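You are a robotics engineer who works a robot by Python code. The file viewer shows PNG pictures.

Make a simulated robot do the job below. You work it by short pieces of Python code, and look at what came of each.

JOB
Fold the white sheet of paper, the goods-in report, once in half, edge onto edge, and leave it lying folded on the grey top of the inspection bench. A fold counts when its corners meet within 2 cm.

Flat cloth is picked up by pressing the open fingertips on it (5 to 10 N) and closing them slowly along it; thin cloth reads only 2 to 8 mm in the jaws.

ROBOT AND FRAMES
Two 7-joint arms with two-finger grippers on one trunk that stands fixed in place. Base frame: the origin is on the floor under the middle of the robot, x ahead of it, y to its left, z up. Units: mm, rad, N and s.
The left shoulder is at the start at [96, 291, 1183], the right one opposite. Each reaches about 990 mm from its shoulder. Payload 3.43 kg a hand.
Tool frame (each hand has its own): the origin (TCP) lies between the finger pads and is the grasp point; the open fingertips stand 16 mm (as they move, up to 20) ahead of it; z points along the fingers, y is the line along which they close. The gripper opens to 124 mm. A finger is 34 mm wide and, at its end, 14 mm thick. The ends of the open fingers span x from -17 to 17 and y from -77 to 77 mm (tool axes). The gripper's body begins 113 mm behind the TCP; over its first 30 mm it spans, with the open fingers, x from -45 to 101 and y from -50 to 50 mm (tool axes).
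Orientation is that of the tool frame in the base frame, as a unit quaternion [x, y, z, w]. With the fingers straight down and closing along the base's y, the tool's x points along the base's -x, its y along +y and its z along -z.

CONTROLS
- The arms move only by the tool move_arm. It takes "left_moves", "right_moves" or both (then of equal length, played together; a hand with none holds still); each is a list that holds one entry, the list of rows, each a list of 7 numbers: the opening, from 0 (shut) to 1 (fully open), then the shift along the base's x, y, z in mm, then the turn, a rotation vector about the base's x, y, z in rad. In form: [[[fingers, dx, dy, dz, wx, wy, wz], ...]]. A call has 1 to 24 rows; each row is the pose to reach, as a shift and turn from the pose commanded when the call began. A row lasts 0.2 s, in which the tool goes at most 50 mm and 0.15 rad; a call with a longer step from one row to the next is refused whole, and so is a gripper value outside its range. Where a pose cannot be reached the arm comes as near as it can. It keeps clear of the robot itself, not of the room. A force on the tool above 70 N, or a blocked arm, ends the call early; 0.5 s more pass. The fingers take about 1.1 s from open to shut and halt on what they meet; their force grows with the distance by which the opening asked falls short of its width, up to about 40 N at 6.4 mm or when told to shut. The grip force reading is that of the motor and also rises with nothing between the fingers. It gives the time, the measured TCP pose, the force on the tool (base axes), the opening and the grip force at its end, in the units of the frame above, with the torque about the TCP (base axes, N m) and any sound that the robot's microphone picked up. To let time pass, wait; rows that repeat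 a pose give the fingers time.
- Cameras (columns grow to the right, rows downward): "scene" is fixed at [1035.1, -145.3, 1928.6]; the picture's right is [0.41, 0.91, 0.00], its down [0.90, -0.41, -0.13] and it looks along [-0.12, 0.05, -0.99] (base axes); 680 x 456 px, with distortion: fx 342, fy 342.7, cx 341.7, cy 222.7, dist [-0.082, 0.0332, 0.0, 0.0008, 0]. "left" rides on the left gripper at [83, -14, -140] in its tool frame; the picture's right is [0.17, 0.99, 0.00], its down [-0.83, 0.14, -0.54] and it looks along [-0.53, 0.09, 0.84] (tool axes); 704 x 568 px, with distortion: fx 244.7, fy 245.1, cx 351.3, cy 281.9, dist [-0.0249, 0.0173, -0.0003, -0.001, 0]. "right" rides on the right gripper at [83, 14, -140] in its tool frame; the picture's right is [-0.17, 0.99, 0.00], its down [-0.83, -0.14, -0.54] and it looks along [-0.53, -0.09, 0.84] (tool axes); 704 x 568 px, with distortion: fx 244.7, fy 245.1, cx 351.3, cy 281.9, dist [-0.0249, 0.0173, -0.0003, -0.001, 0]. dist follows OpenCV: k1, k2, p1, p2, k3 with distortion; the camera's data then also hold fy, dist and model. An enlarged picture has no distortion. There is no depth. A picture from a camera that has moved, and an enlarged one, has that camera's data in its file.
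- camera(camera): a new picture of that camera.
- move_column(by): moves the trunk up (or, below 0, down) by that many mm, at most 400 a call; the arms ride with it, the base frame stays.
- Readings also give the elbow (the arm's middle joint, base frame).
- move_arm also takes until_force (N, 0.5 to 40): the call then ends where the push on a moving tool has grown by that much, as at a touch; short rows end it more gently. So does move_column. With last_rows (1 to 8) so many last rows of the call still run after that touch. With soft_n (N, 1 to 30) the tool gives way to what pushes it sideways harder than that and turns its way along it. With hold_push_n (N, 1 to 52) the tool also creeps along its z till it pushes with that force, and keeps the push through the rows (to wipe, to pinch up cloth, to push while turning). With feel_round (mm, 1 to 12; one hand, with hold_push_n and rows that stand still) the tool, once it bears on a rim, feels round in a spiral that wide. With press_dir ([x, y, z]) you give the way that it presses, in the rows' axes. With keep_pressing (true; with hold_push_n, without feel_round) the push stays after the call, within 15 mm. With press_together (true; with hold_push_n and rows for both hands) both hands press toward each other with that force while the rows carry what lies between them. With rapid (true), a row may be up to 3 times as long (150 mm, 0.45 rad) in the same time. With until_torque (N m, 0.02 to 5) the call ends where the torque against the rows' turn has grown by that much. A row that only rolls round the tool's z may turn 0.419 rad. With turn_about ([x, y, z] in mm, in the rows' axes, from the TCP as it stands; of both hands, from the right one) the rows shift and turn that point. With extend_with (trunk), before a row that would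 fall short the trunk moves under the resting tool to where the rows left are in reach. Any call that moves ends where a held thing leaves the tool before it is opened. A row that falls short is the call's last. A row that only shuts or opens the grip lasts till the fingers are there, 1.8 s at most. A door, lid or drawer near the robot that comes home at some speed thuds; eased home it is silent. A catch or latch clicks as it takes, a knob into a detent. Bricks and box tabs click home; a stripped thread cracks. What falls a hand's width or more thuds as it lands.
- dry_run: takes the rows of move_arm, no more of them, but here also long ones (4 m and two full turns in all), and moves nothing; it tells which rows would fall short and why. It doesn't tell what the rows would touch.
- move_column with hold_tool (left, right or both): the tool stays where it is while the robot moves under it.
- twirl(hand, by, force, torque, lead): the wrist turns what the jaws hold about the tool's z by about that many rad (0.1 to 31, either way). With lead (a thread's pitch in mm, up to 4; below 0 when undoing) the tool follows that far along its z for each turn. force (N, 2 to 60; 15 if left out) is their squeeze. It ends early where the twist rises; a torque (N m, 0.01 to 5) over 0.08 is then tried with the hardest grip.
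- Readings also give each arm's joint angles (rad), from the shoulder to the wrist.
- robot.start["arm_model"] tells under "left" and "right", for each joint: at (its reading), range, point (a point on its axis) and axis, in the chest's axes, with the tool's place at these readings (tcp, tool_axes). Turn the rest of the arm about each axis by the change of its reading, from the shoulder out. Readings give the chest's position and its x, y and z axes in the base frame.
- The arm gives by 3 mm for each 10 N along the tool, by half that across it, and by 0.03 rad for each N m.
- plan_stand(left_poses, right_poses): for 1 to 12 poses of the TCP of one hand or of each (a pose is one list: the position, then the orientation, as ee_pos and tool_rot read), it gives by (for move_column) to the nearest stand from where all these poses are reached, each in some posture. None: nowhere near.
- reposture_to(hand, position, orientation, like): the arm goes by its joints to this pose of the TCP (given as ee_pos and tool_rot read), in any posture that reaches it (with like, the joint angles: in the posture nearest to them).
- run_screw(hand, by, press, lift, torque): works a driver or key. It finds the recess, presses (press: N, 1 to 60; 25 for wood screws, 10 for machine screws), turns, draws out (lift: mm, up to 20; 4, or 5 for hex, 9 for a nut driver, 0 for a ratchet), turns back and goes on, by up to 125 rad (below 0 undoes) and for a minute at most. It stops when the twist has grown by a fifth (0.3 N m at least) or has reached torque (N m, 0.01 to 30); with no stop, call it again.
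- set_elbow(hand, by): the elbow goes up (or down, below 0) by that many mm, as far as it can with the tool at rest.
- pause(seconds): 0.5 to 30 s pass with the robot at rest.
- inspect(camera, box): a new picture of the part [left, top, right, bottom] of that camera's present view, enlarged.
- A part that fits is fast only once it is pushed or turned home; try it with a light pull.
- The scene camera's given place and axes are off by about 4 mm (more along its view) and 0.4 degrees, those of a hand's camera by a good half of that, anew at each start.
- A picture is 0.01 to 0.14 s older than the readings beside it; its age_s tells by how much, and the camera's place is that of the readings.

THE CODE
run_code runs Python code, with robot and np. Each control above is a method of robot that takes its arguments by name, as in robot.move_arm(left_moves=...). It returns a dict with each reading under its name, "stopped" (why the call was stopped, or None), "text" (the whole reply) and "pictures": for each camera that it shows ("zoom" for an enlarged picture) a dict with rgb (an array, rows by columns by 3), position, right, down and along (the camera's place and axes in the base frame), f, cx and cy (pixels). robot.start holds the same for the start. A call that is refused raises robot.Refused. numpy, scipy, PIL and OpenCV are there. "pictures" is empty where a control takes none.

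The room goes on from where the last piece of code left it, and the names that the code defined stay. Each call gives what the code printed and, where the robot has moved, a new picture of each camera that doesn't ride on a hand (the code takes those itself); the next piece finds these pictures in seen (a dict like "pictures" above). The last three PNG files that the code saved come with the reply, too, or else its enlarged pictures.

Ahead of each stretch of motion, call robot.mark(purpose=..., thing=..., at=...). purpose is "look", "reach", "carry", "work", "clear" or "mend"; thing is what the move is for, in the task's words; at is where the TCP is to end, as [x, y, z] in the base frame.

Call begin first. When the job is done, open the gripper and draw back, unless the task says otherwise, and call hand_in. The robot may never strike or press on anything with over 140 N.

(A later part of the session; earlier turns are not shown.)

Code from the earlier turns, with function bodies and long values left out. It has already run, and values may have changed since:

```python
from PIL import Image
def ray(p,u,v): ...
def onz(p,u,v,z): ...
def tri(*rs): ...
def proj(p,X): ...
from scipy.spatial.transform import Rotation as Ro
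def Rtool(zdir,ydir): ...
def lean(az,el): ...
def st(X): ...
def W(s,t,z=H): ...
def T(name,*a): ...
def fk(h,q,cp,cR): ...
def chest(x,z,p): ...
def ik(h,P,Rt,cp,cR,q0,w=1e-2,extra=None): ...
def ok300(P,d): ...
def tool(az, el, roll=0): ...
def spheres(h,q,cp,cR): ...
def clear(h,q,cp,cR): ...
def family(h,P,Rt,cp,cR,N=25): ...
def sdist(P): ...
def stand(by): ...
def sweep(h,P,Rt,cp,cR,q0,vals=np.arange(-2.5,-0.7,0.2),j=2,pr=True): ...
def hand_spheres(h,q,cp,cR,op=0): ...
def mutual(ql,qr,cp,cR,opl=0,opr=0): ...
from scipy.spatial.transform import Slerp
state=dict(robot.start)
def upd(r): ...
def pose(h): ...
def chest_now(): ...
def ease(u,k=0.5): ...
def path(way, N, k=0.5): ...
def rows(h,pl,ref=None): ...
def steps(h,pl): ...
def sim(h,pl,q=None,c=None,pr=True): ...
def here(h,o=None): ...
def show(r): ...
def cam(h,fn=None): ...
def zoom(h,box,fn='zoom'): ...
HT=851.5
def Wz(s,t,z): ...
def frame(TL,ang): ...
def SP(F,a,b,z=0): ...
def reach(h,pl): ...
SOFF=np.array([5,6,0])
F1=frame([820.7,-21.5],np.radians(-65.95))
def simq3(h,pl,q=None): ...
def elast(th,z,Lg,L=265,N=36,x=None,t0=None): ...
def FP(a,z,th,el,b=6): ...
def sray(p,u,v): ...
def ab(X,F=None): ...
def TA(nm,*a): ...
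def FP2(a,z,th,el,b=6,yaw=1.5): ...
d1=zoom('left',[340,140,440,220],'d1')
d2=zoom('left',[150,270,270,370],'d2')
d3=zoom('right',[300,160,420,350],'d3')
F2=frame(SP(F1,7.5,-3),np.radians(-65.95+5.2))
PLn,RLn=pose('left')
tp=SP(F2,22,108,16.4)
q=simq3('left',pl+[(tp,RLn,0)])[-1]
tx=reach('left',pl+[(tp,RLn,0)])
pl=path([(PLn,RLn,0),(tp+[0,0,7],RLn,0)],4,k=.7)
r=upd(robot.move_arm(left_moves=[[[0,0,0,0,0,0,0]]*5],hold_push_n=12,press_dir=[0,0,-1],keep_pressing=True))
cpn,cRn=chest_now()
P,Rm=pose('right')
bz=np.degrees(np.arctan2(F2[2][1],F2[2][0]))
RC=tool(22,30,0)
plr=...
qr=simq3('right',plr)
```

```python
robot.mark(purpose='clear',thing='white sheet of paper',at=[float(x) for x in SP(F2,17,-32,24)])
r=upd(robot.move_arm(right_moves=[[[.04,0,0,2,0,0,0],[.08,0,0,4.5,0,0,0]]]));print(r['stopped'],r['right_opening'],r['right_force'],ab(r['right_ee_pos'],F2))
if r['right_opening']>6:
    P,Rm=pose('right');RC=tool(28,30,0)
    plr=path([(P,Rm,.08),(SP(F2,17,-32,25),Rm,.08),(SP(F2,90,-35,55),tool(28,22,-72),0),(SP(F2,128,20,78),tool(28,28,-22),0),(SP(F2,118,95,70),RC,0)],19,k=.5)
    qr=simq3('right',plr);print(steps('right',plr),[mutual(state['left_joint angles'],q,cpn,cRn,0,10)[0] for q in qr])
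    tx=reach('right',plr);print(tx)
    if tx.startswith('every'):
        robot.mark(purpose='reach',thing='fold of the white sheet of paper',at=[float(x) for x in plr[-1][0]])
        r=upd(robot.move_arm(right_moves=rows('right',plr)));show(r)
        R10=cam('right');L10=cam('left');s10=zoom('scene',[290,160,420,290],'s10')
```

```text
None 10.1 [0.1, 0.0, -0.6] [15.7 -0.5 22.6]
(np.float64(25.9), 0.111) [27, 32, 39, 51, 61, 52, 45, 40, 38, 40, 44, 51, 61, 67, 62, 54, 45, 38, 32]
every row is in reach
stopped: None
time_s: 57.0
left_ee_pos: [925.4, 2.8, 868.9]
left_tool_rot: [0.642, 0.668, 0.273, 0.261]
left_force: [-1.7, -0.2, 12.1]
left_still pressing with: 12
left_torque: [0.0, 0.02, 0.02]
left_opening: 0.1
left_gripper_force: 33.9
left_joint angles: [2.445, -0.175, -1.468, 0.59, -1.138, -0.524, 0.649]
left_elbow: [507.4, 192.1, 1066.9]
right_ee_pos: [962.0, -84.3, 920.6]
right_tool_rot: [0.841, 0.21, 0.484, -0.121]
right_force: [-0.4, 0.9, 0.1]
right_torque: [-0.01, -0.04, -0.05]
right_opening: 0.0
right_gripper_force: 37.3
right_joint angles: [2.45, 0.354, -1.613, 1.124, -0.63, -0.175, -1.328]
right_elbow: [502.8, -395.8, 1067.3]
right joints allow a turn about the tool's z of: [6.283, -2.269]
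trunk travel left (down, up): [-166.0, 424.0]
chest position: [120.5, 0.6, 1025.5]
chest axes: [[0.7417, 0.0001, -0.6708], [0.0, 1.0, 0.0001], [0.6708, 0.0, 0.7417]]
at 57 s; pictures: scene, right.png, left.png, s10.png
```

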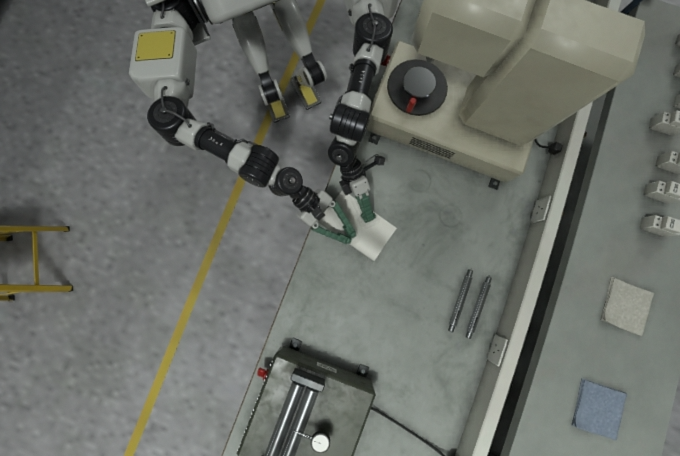

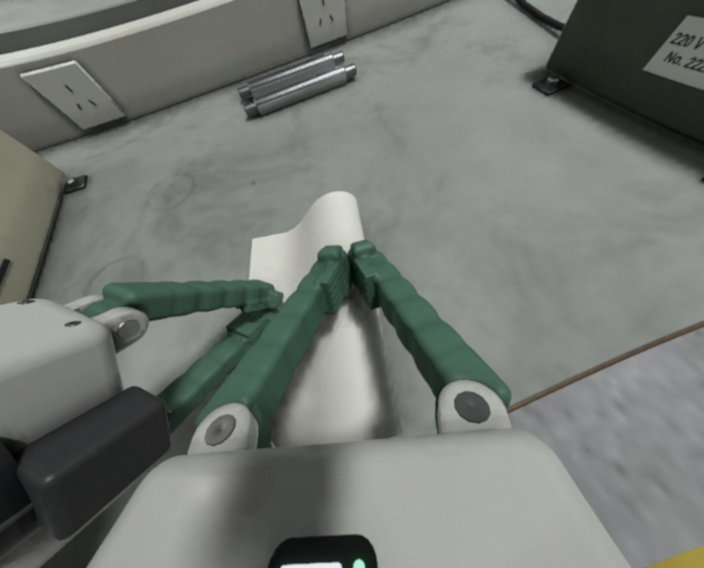

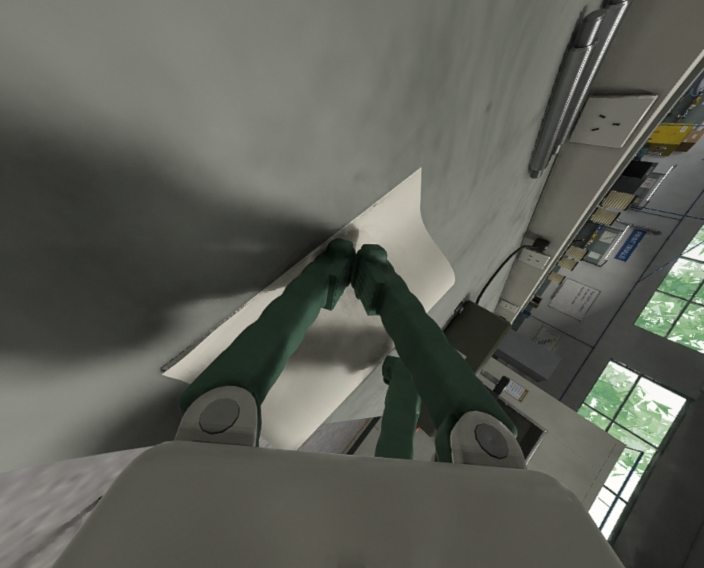

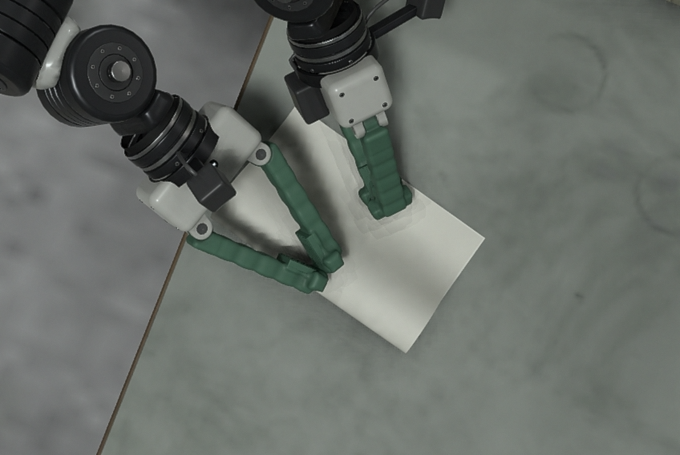

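```python
pl=path([here('right',0),(SP(F2,120,97,50),RC,0),(SP(F2,128,97,35),RC,0),(SP(F2,140,97,25),RC,0)],7,k=.6)
robot.mark(purpose='work',thing='fold of the white sheet of paper',at=[float(x) for x in SP(F2,140,97,20)])
r=upd(robot.move_arm(right_moves=rows('right',pl)));print(r['stopped'],ab(r['right_ee_pos'],F2),r['right_force'],r['left_force'])
r=upd(robot.move_arm(right_moves=[[[0,0,0,0,0,0,0]]*5],hold_push_n=15,press_dir=[0,0,-1]));print(r['stopped'],ab(r['right_ee_pos'],F2),r['right_force'],r['left_force'],r.get('left_still pressing with'))
R11=cam('right');L11=cam('left');s11=zoom('scene',[290,160,420,290],'s11')
```

```text
None [142.1  97.4  23.3] [-0.1, 0.6, 0.1] [0.8, 0.5, 12.3]
None [141.5  97.7  18.7] [-1.0, 0.8, 15.1] [1.6, -0.3, 11.4] 12
at 60 s; pictures: scene, right.png, left.png, s11.png
```

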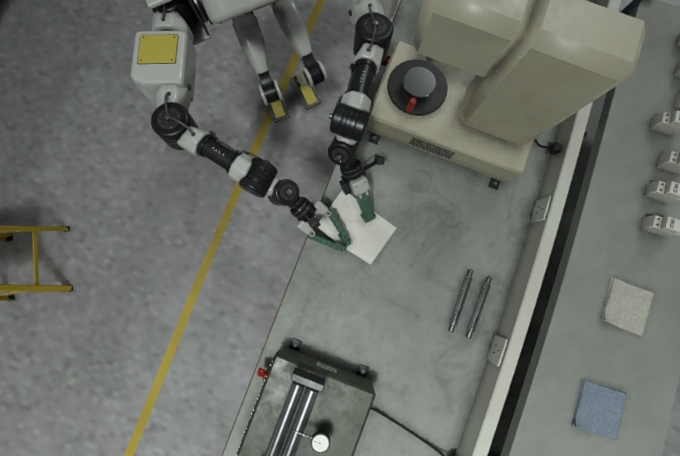

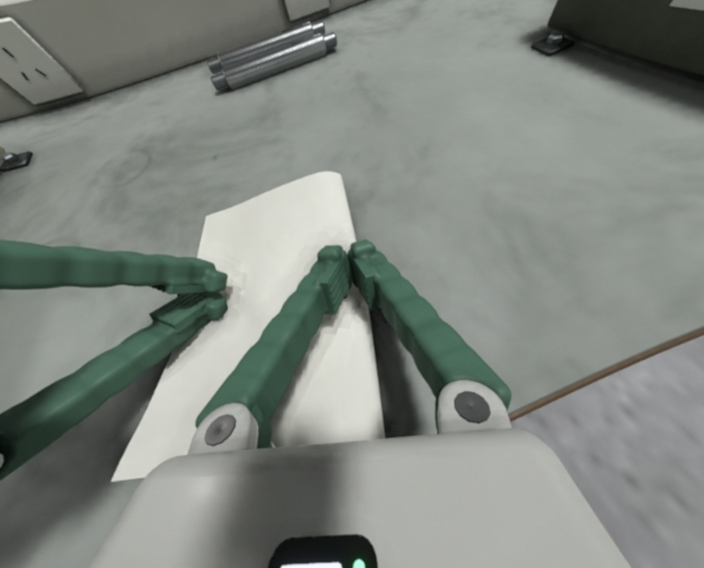

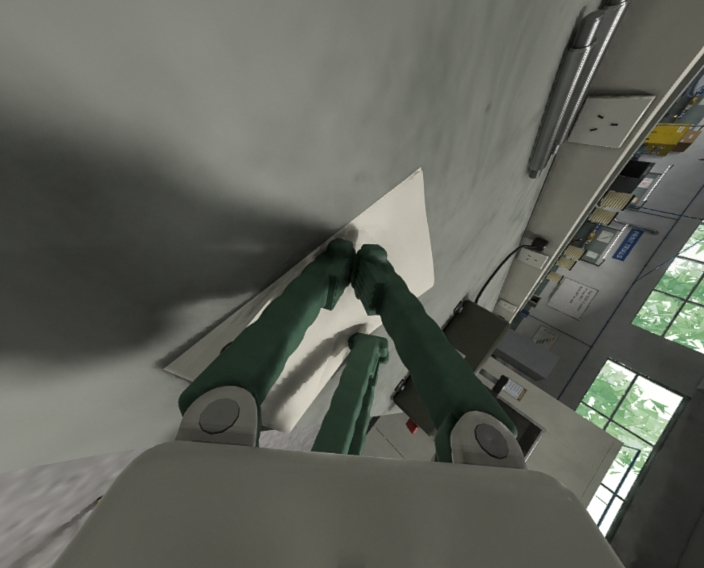

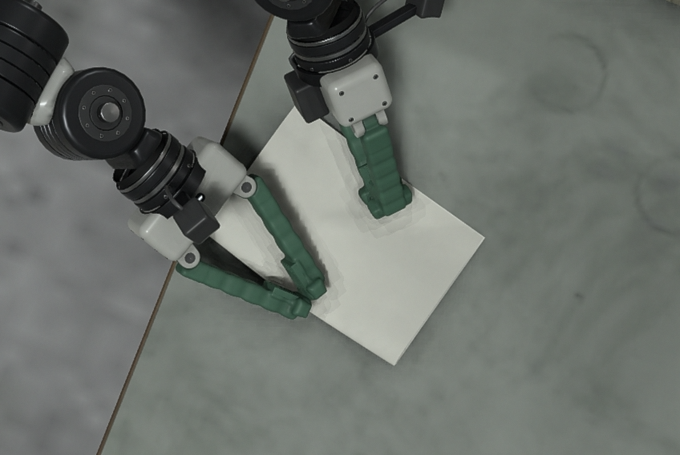

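```python
e1=zoom('right',[270,150,430,350],'e1');e2=zoom('left',[300,250,450,400],'e2')
for uv in [(395,365),(318,316),(484,238)]: print(ab(onz(s11,*uv,HT+5)+SOFF,F2))
for a_ in (135,140,145,150): print(a_,[proj(e1,SP(F2,a_,b_,1)).round(0) for b_ in (60,80,105,130,200)])
```

```text
[144.4 207.4   5. ]
[150.  126.3   5. ]
[  4.2 205.4   5. ]
135 [array([358., 538.]), array([350., 458.]), array([340., 370.]), array([332., 293.]), array([313., 121.])]
140 [array([379., 534.]), array([370., 455.]), array([359., 367.]), array([349., 290.]), array([327., 118.])]
145 [array([401., 531.]), array([390., 452.]), array([377., 364.]), array([367., 287.]), array([342., 115.])]
150 [array([422., 528.]), array([410., 449.]), array([396., 361.]), array([384., 284.]), array([357., 112.])]
at 60 s; pictures: e1.png, e2.png
```

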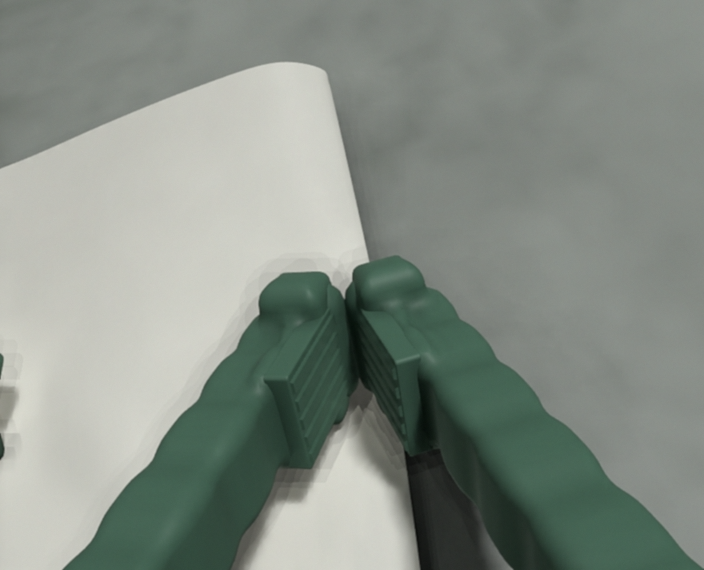

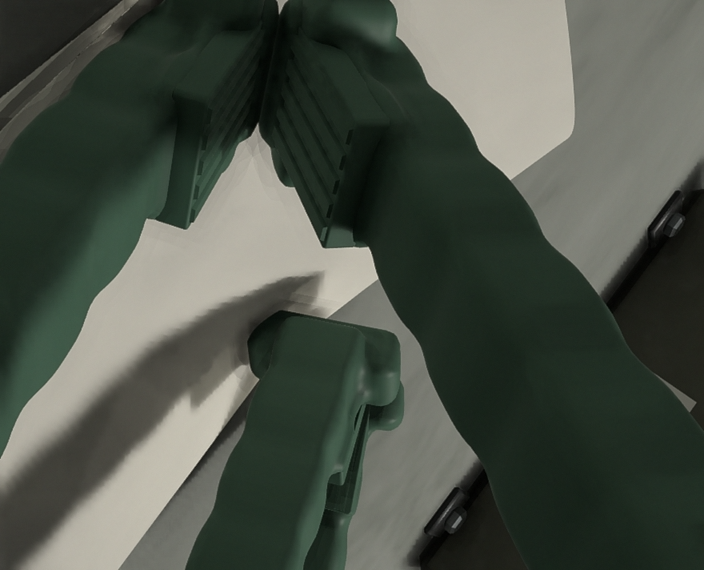

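```python
def dab(a_,b_,az_,el_,hop=16,F=15,N=5,hover=5,defl=6,zc=None):
    P,Rm=pose('right');Rn=tool(az_,el_,0)
    zc=18.7 if zc is None else zc
    T_=SP(F2,a_,b_,zc+hover);mid=(P+T_)/2;mid[2]=HT+zc+hop
    w1=P*.9+T_*.1;w1[2]=HT+zc+hop*.6
    w2=P*.1+T_*.9;w2[2]=HT+zc+hop*.8
    Rmid=Slerp([0,1],Ro.from_matrix([Rm,Rn]))(.5).as_matrix()
    ref=(P-[0,0,defl],Rm)
    pl=path([(ref[0],Rm,0),(w1,Rm,0),(mid,Rmid,0),(w2,Rn,0),(T_,Rn,0)],N,k=.2)
    rw=rows('right',pl,ref);tx=robot.dry_run(right_moves=rw)['text']
    if not tx.startswith('every'): print(tx);return False
    robot.mark(purpose='work',thing='fold of the white sheet of paper',at=[float(x) for x in SP(F2,a_,b_,zc)])
    r=upd(robot.move_arm(right_moves=rw));print('hop',r['stopped'],ab(r['right_ee_pos'],F2),r['right_force'])
    if r['stopped']: return False
    r=upd(robot.move_arm(right_moves=[[[0,0,0,0,0,0,0]]*4],hold_push_n=F,press_dir=[0,0,-1]));print('press',r['stopped'],ab(r['right_ee_pos'],F2),r['right_force'],r['left_force'])
    return r['stopped'] is None
ok=dab(139.5,131,27,29,hop=18)
if ok: ok=dab(139.5,163,25,28,hop=18)
R12=cam('right');L12=cam('left');e1=zoom('right',[250,170,450,420],'e1')
```

```text
hop None [139.7 130.6  19.7] [1.1, 0.1, 1.5]
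press None [139.6 130.4  19.4] [0.8, -2.2, 15.6] [2.7, 0.1, 10.1]
hop None [139.8 164.4  19.9] [-1.2, 0.5, 2.2]
press None [139.9 165.   19.9] [-2.3, -1.2, 14.4] [2.1, 0.2, 10.2]
at 66 s; pictures: scene, right.png, left.png, e1.png
```

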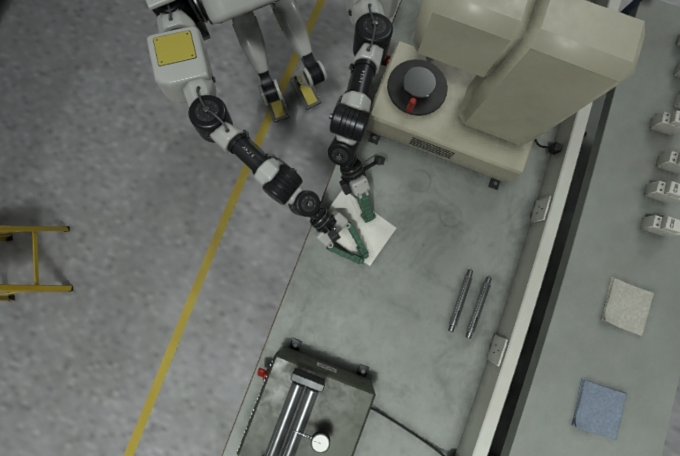

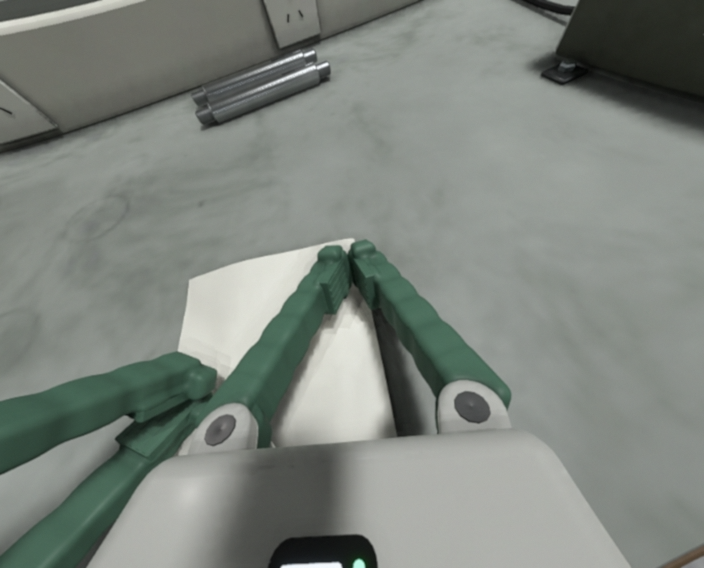

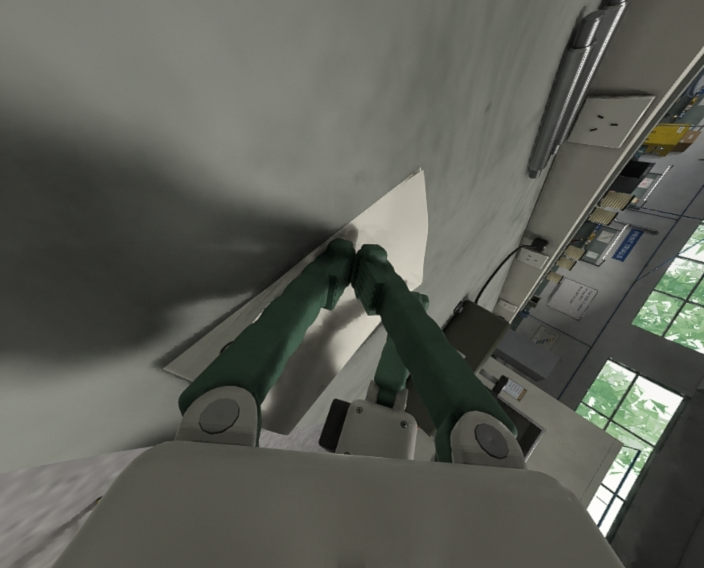

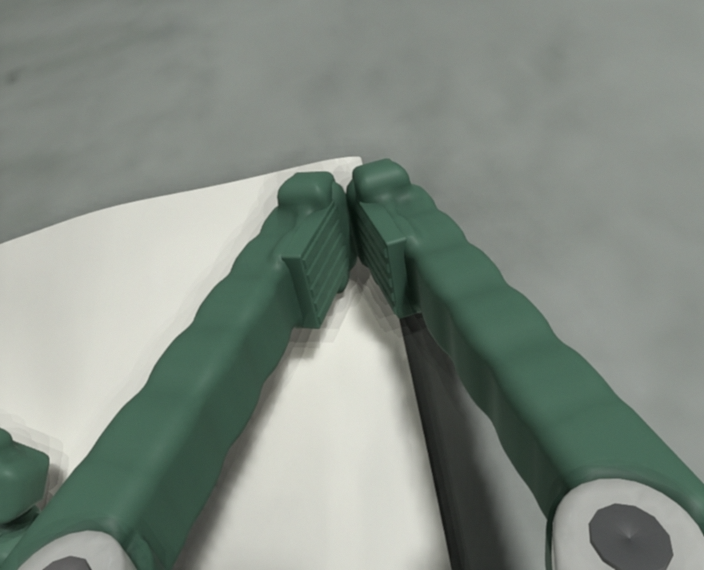

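```python
ok=dab(139.5,191,23,26,hop=13,defl=10,zc=19.3,hover=3,N=4)
if ok: ok=dab(139.5,65,28,30,hop=26,defl=10,zc=19.3,hover=3,N=8)
R13=cam('right');L13=cam('left');s13=zoom('scene',[290,160,420,290],'s13')
```

```text
hop None [140.6 190.8  20.3] [0.5, -0.4, -0.4]
press None [139.7 190.4  19.5] [-1.2, 0.4, 15.3] [2.1, 0.0, 11.8]
hop None [141.   64.9  21.3] [-0.2, -0.1, 0.1]
press None [140.   65.8  19.6] [-0.9, -1.4, 15.0] [1.7, -0.4, 11.5]
at 73 s; pictures: scene, right.png, left.png, s13.png
```

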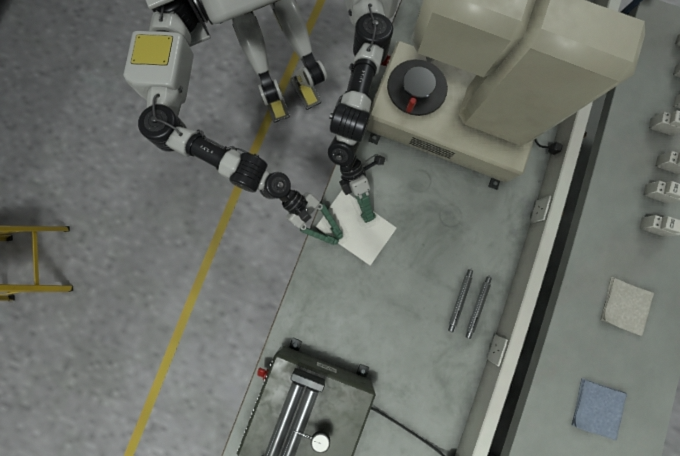

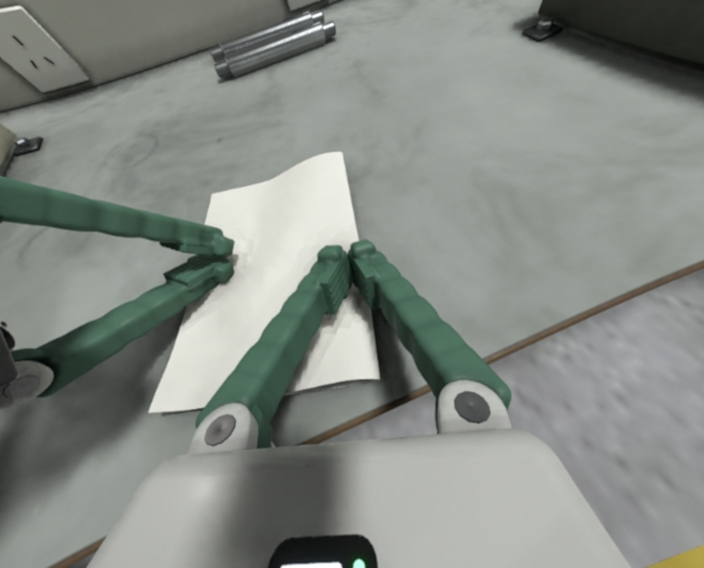

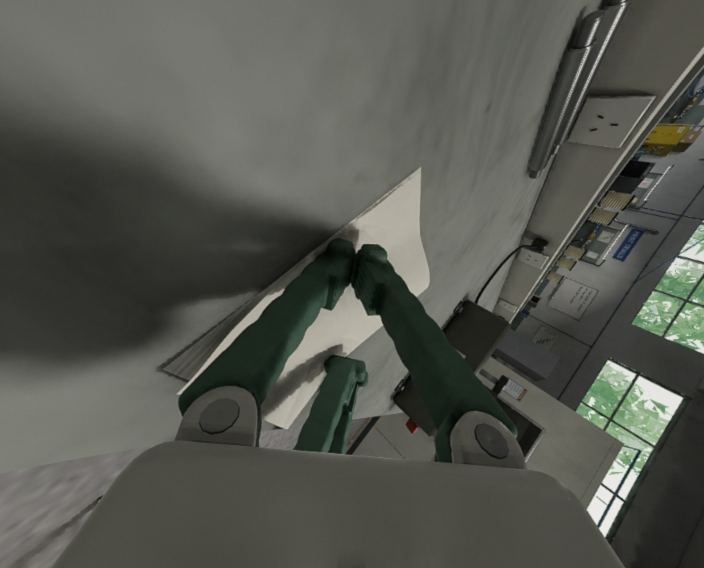

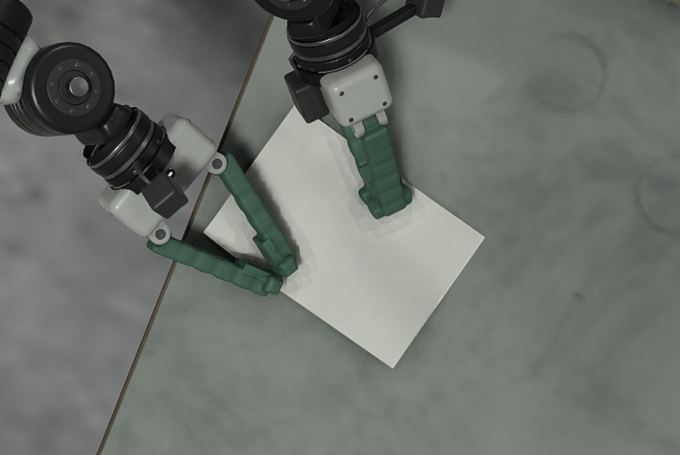

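```python
ok=dab(139.5,35,28,30,hop=13,defl=10,zc=19.3,hover=3,N=4)
if ok: ok=dab(139.5,7,28,30,hop=13,defl=10,zc=19.3,hover=3,N=4)
R14=cam('right');L14=cam('left');e1=zoom('right',[180,90,400,270],'e1')
```

```text
hop None [139.8  34.7  22.3] [-0.1, -0.3, 1.0]
press None [138.8  35.5  19.7] [-0.5, -0.8, 15.8] [1.9, 0.0, 10.3]
hop None [141.    5.7  18.9] [0.5, -0.2, 0.3]
press None [141.3   6.2  19.3] [-0.2, -0.4, 15.2] [0.5, -0.7, 10.2]
at 77 s; pictures: scene, right.png, left.png, e1.png
```

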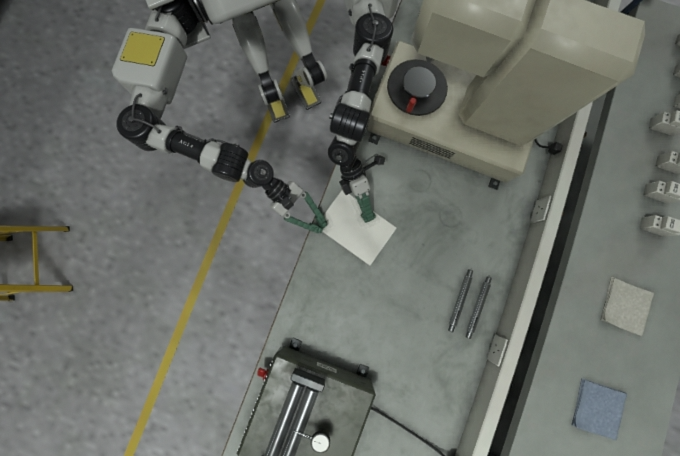

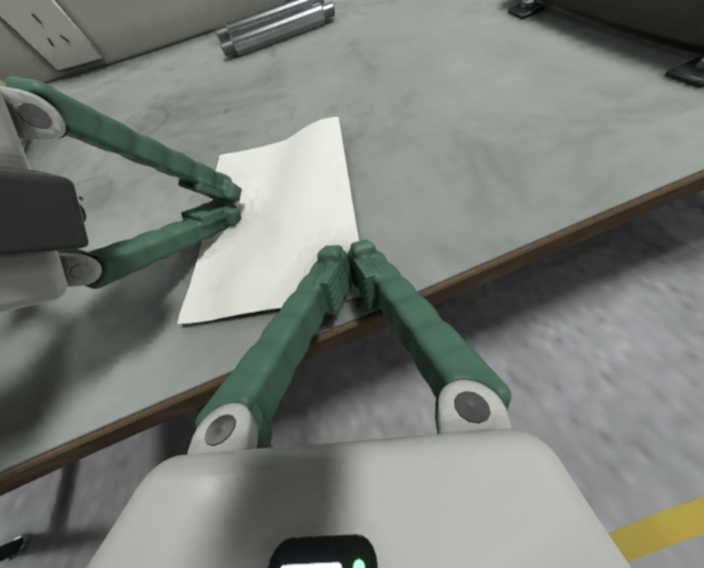

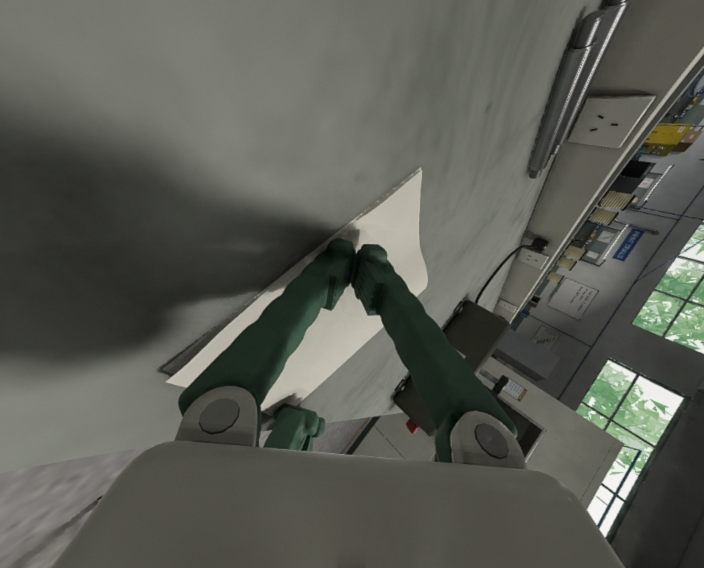

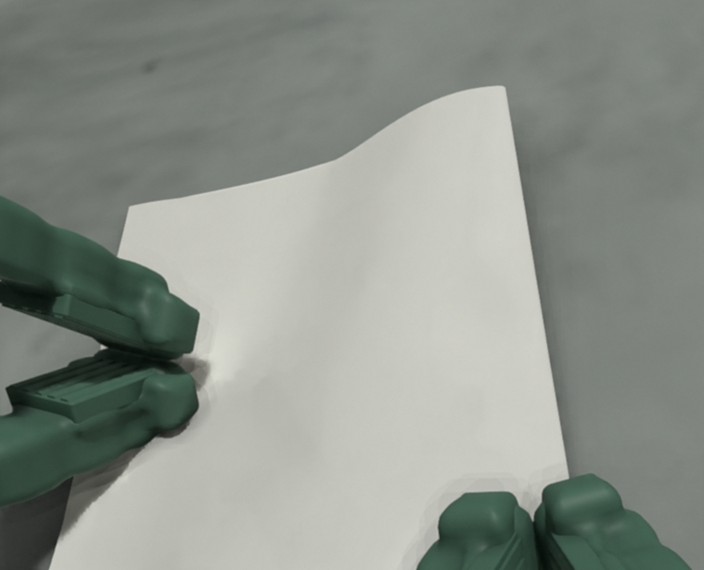

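```python
PLn,RLn=pose('left');P,Rm=pose('right')
plL=path([(PLn-[0,0,6],RLn,0),(PLn+[-3,0,12],RLn,0),(PLn+[-22,0,42],RLn,0)],6,k=.5)
plR=path([(P-[0,0,10],Rm,0),(P+[0,0,12],Rm,0),(P+[0,0,35]-F2[2]*35,Rm,0)],6,k=.5)
rl=rows('left',plL,(PLn-[0,0,6],RLn));rr=rows('right',plR,(P-[0,0,10],Rm))
tx=robot.dry_run(left_moves=rl,right_moves=rr)['text'];print(tx,[clear('left',q,*chest_now()) for q in simq3('left',plL)])
if tx.startswith('every'):
    robot.mark(purpose='clear',thing='white sheet of paper',at=[float(x) for x in plL[-1][0]])
    r=upd(robot.move_arm(left_moves=rl,right_moves=rr));show(r)
    R15=cam('right');L15=cam('left');s15=zoom('scene',[290,160,420,290],'s15')
```

```text
every row is in reach [(34, 'wheel', 'upper'), (39, 'wheel', 'upper'), (43, 'wheel', 'upper'), (43, 'head', 'fore'), (40, 'head', 'fore'), (37, 'head', 'fore')]
stopped: None
time_s: 79.5
left_ee_pos: [904.1, 4.2, 909.3]
left_tool_rot: [0.643, 0.668, 0.271, 0.258]
left_force: [0.5, 0.0, -0.7]
left_torque: [0.01, -0.03, -0.02]
left_opening: 0.1
left_gripper_force: 34.4
left_joint angles: [2.505, -0.143, -1.407, 0.686, -1.264, -0.552, 0.728]
left_elbow: [503.1, 204.3, 1089.7]
right_ee_pos: [864.2, -166.4, 904.5]
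right_tool_rot: [0.844, 0.213, 0.476, -0.121]
right_force: [-0.4, -0.7, -0.4]
right_torque: [0.02, -0.02, 0.02]
right_opening: 0.0
right_gripper_force: 37.5
right_joint angles: [2.426, 0.709, -1.548, 1.634, -0.705, -0.307, -1.257]
right_elbow: [448.3, -514.4, 1050.1]
left joints allow a turn about the tool's z of: [1.222, -0.873]
right joints allow a turn about the tool's z of: [4.887, -2.094]
trunk travel left (down, up): [-166.0, 424.0]
chest position: [123.7, 0.9, 1024.3]
chest axes: [[0.7399, 0.0, -0.6727], [0.0, 1.0, 0.0], [0.6727, 0.0, 0.7399]]
at 80 s; pictures: scene, right.png, left.png, s15.png
```

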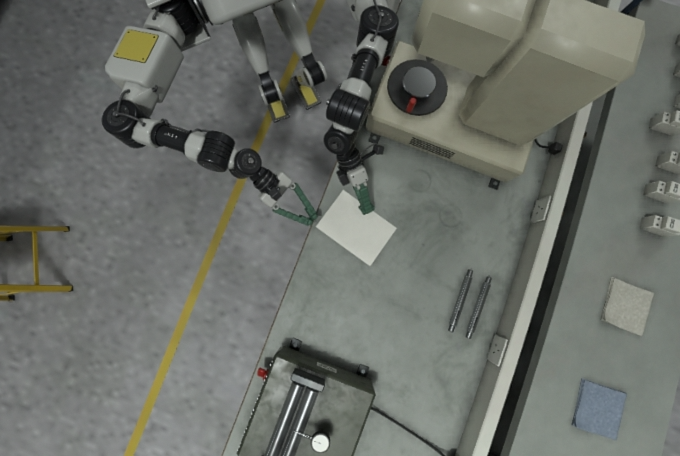

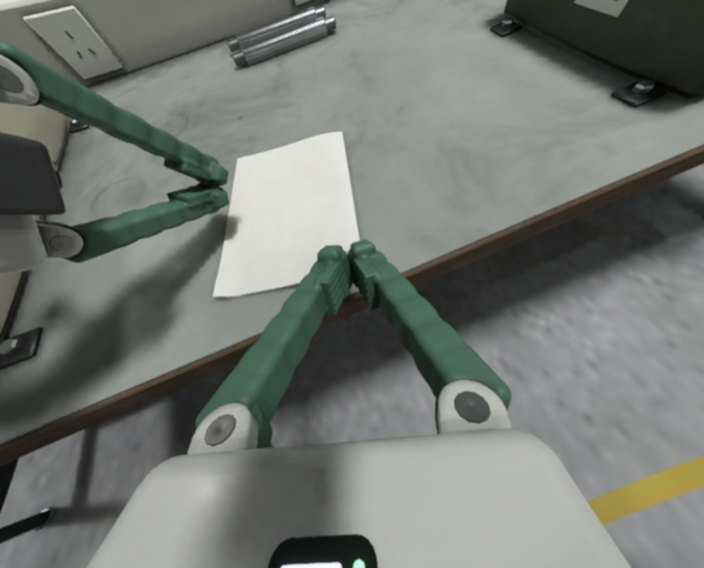

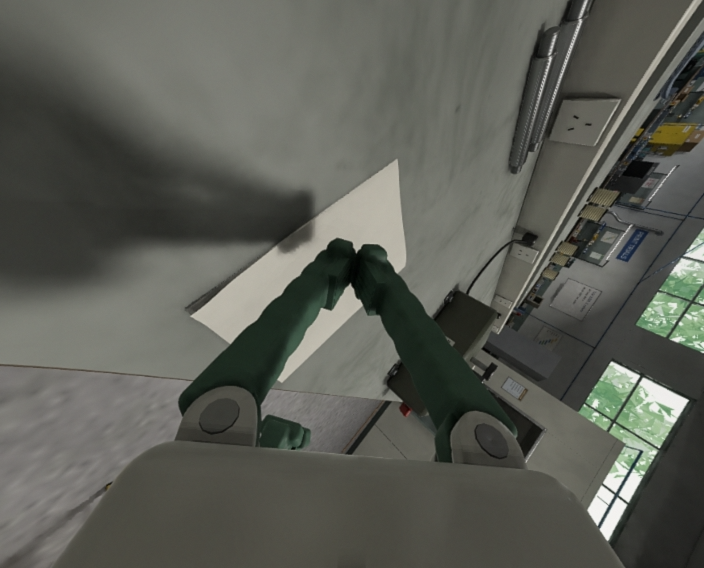

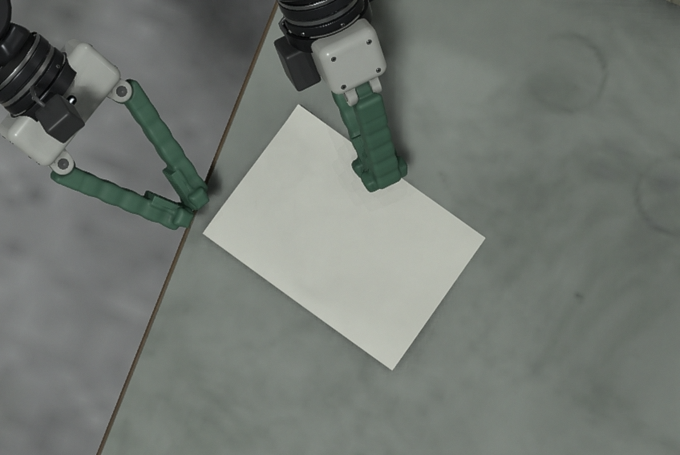

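```python
f1=zoom('left',[165,275,245,340],'f1');f2=zoom('left',[360,140,440,205],'f2');f3=zoom('right',[195,255,275,320],'f3')
```

```text
at 80 s; pictures: f1.png, f2.png, f3.png
```

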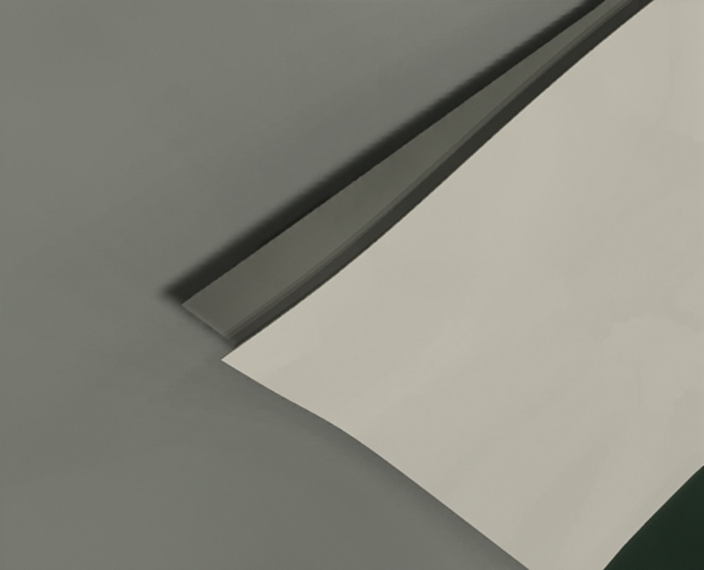

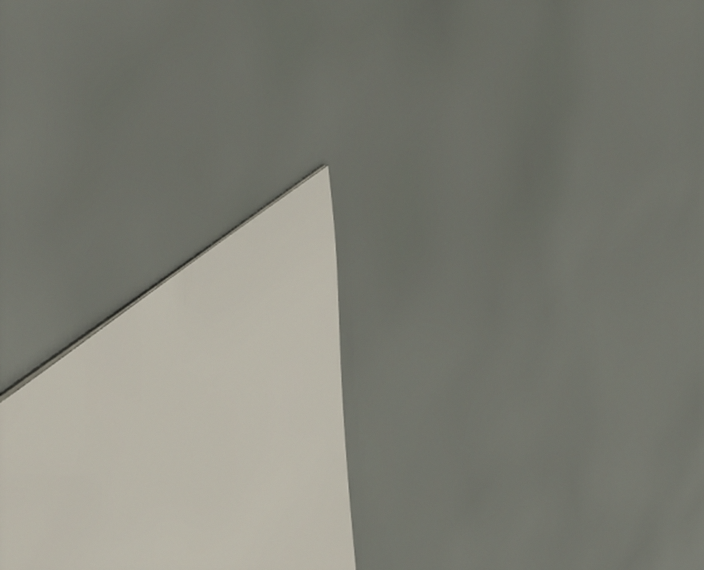

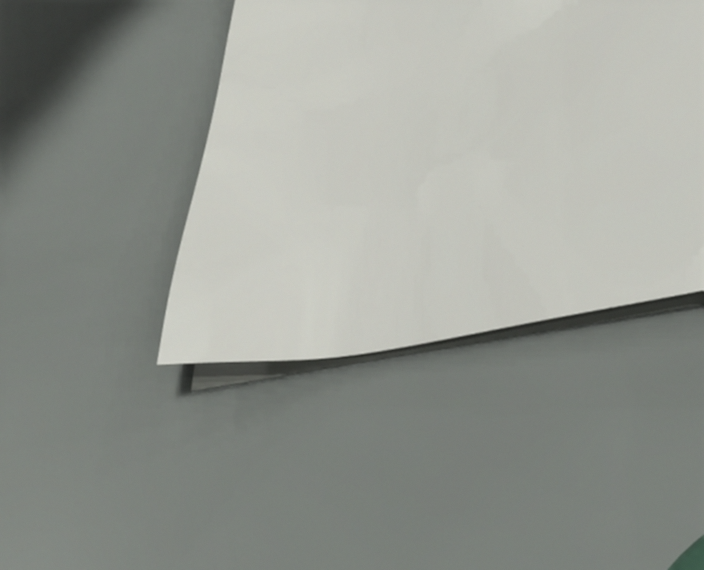

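```python
x1=TA('near top',ray(f1,221,360),ray(f3,157,364));x2=TA('near bottom',ray(f1,182,305),ray(f3,191,392));print('gap',np.linalg.norm(x1-x2))
print([st(onz(s15,*uv,HT)+SOFF) for uv in [(298,104),(485,238),(392,370),(203,234)]])
PLn,RLn=pose('left');P,Rm=pose('right');cpn,cRn=chest_now()
plR=path([(P,Rm,0),([790,-250,965],tool(28,33,0),1)],12,k=.8)
for w1,w2 in [(([840,-22,935],tool(5,43,-90),.15),([720,-35,985],tool(0,38,-90),1)),(([850,-15,935],tool(5,43,-90),.15),([740,-35,985],tool(2,38,-90),1))]:
    plL=path([(PLn,RLn,0),w1,w2],12,k=.7)
    ql=simq3('left',plL);qr=simq3('right',plR)
    print(robot.dry_run(left_moves=rows('left',plL),right_moves=rows('right',plR))['text'],[clear('left',q,cpn,cRn)[0] for q in ql],[mutual(a,b,cpn,cRn,124*o[2],124*o2[2])[0] for a,b,o,o2 in zip(ql,qr,plL,plR)])
```

```text
near top [12.8 -4.5  4.1] [0.3 0.3]
near bottom [12.1 -4.9 -2.8] [0.4 0.4]
gap 6.993107067600469
[array([ 15.2,  59.1, 851.5]), array([ 70.9, 262. , 851.5]), array([212.7, 224.2, 851.5]), array([158.7,  21.2, 851.5])]
every row is in reach [36, 39, 43, 40, 31, 20, 17, 20, 24, 29, 33, 36] [113, 110, 108, 107, 110, 118, 124, 128, 134, 139, 142, 144]
every row is in reach [35, 37, 40, 38, 30, 20, 18, 21, 26, 30, 35, 38] [114, 113, 112, 113, 116, 120, 126, 128, 131, 135, 138, 141]
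at 80 s; pictures: scene
```

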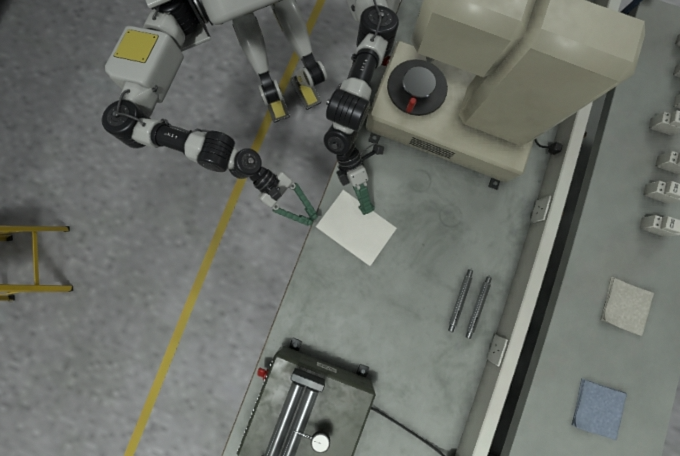

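```python
robot.mark(purpose='clear',thing='white sheet of paper',at=[740,-35,985])
r=upd(robot.move_arm(left_moves=rows('left',plL),right_moves=rows('right',plR)));show(r)
s16=zoom('scene',[290,160,420,290],'s16')
pl_=robot.camera(camera='left')['pictures']['left']
u=proj(pl_,x2);g1=zoom('left',[u[0]-40,u[1]-32,u[0]+40,u[1]+32],'g1');Image.fromarray(pl_['rgb']).save('left.png')
print([st(onz(s16,*uv,HT)+SOFF) for uv in [(298,104)]])
```

```text
stopped: None
time_s: 82.4
left_ee_pos: [738.5, -36.3, 984.3]
left_tool_rot: [0.624, 0.648, 0.315, 0.303]
left_force: [-0.1, -0.3, -0.3]
left_torque: [0.04, 0.0, -0.04]
left_opening: 124.1
left_gripper_force: 0.1
left_joint angles: [2.885, -0.084, -1.7, 1.497, -1.475, -0.316, 1.613]
left_elbow: [459.7, 227.0, 1213.4]
right_ee_pos: [789.1, -250.1, 964.0]
right_tool_rot: [0.853, 0.211, 0.464, -0.112]
right_force: [1.1, 0.6, 0.4]
right_torque: [-0.04, -0.04, 0.01]
right_opening: 123.7
right_gripper_force: 0.1
right_joint angles: [2.569, 0.949, -1.504, 1.866, -0.894, -0.211, -1.154]
right_elbow: [378.8, -581.4, 1077.0]
left joints allow a turn about the tool's z of: [4.538, -1.396]
right joints allow a turn about the tool's z of: [4.189, -1.92]
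trunk travel left (down, up): [-166.0, 424.0]
chest position: [121.9, 0.1, 1025.7]
chest axes: [[0.7405, 0.0, -0.672], [0.0, 1.0, 0.0], [0.672, 0.0, 0.7405]]
[array([ 15.2,  59.1, 851.5])]
at 82 s; pictures: scene, s16.png, g1.png, left.png
```

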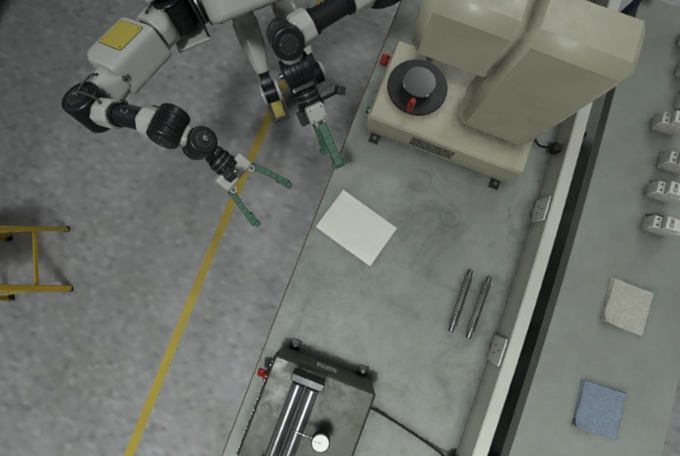

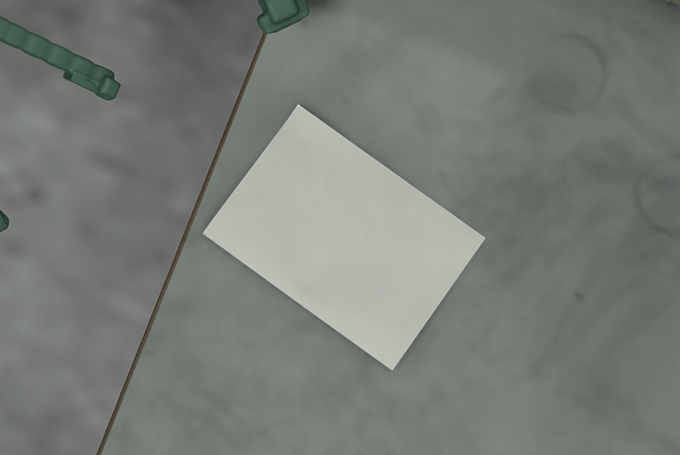

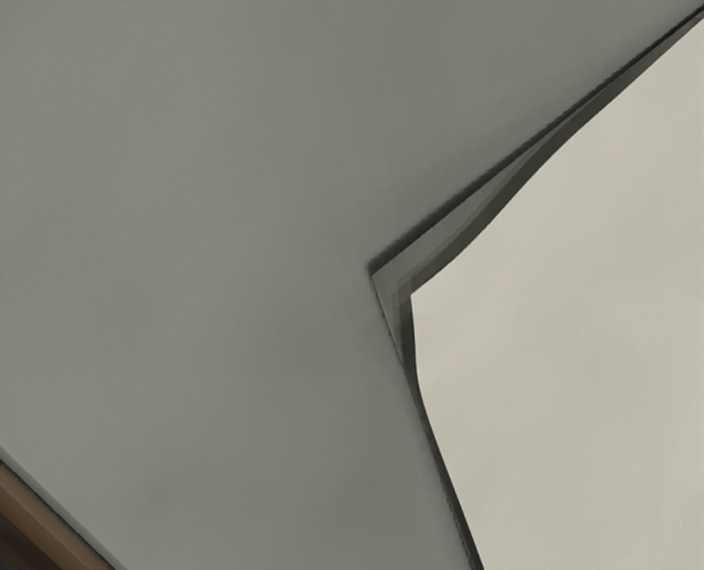

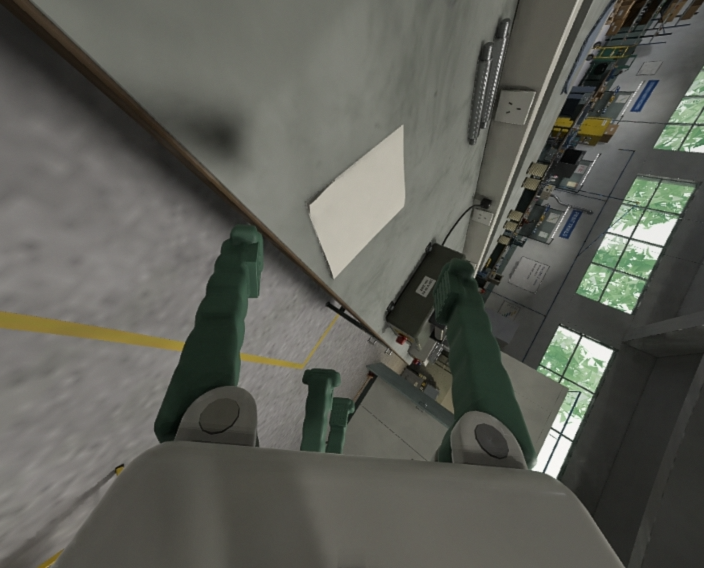

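Request:
hand_in()

```text
Handed in.
```

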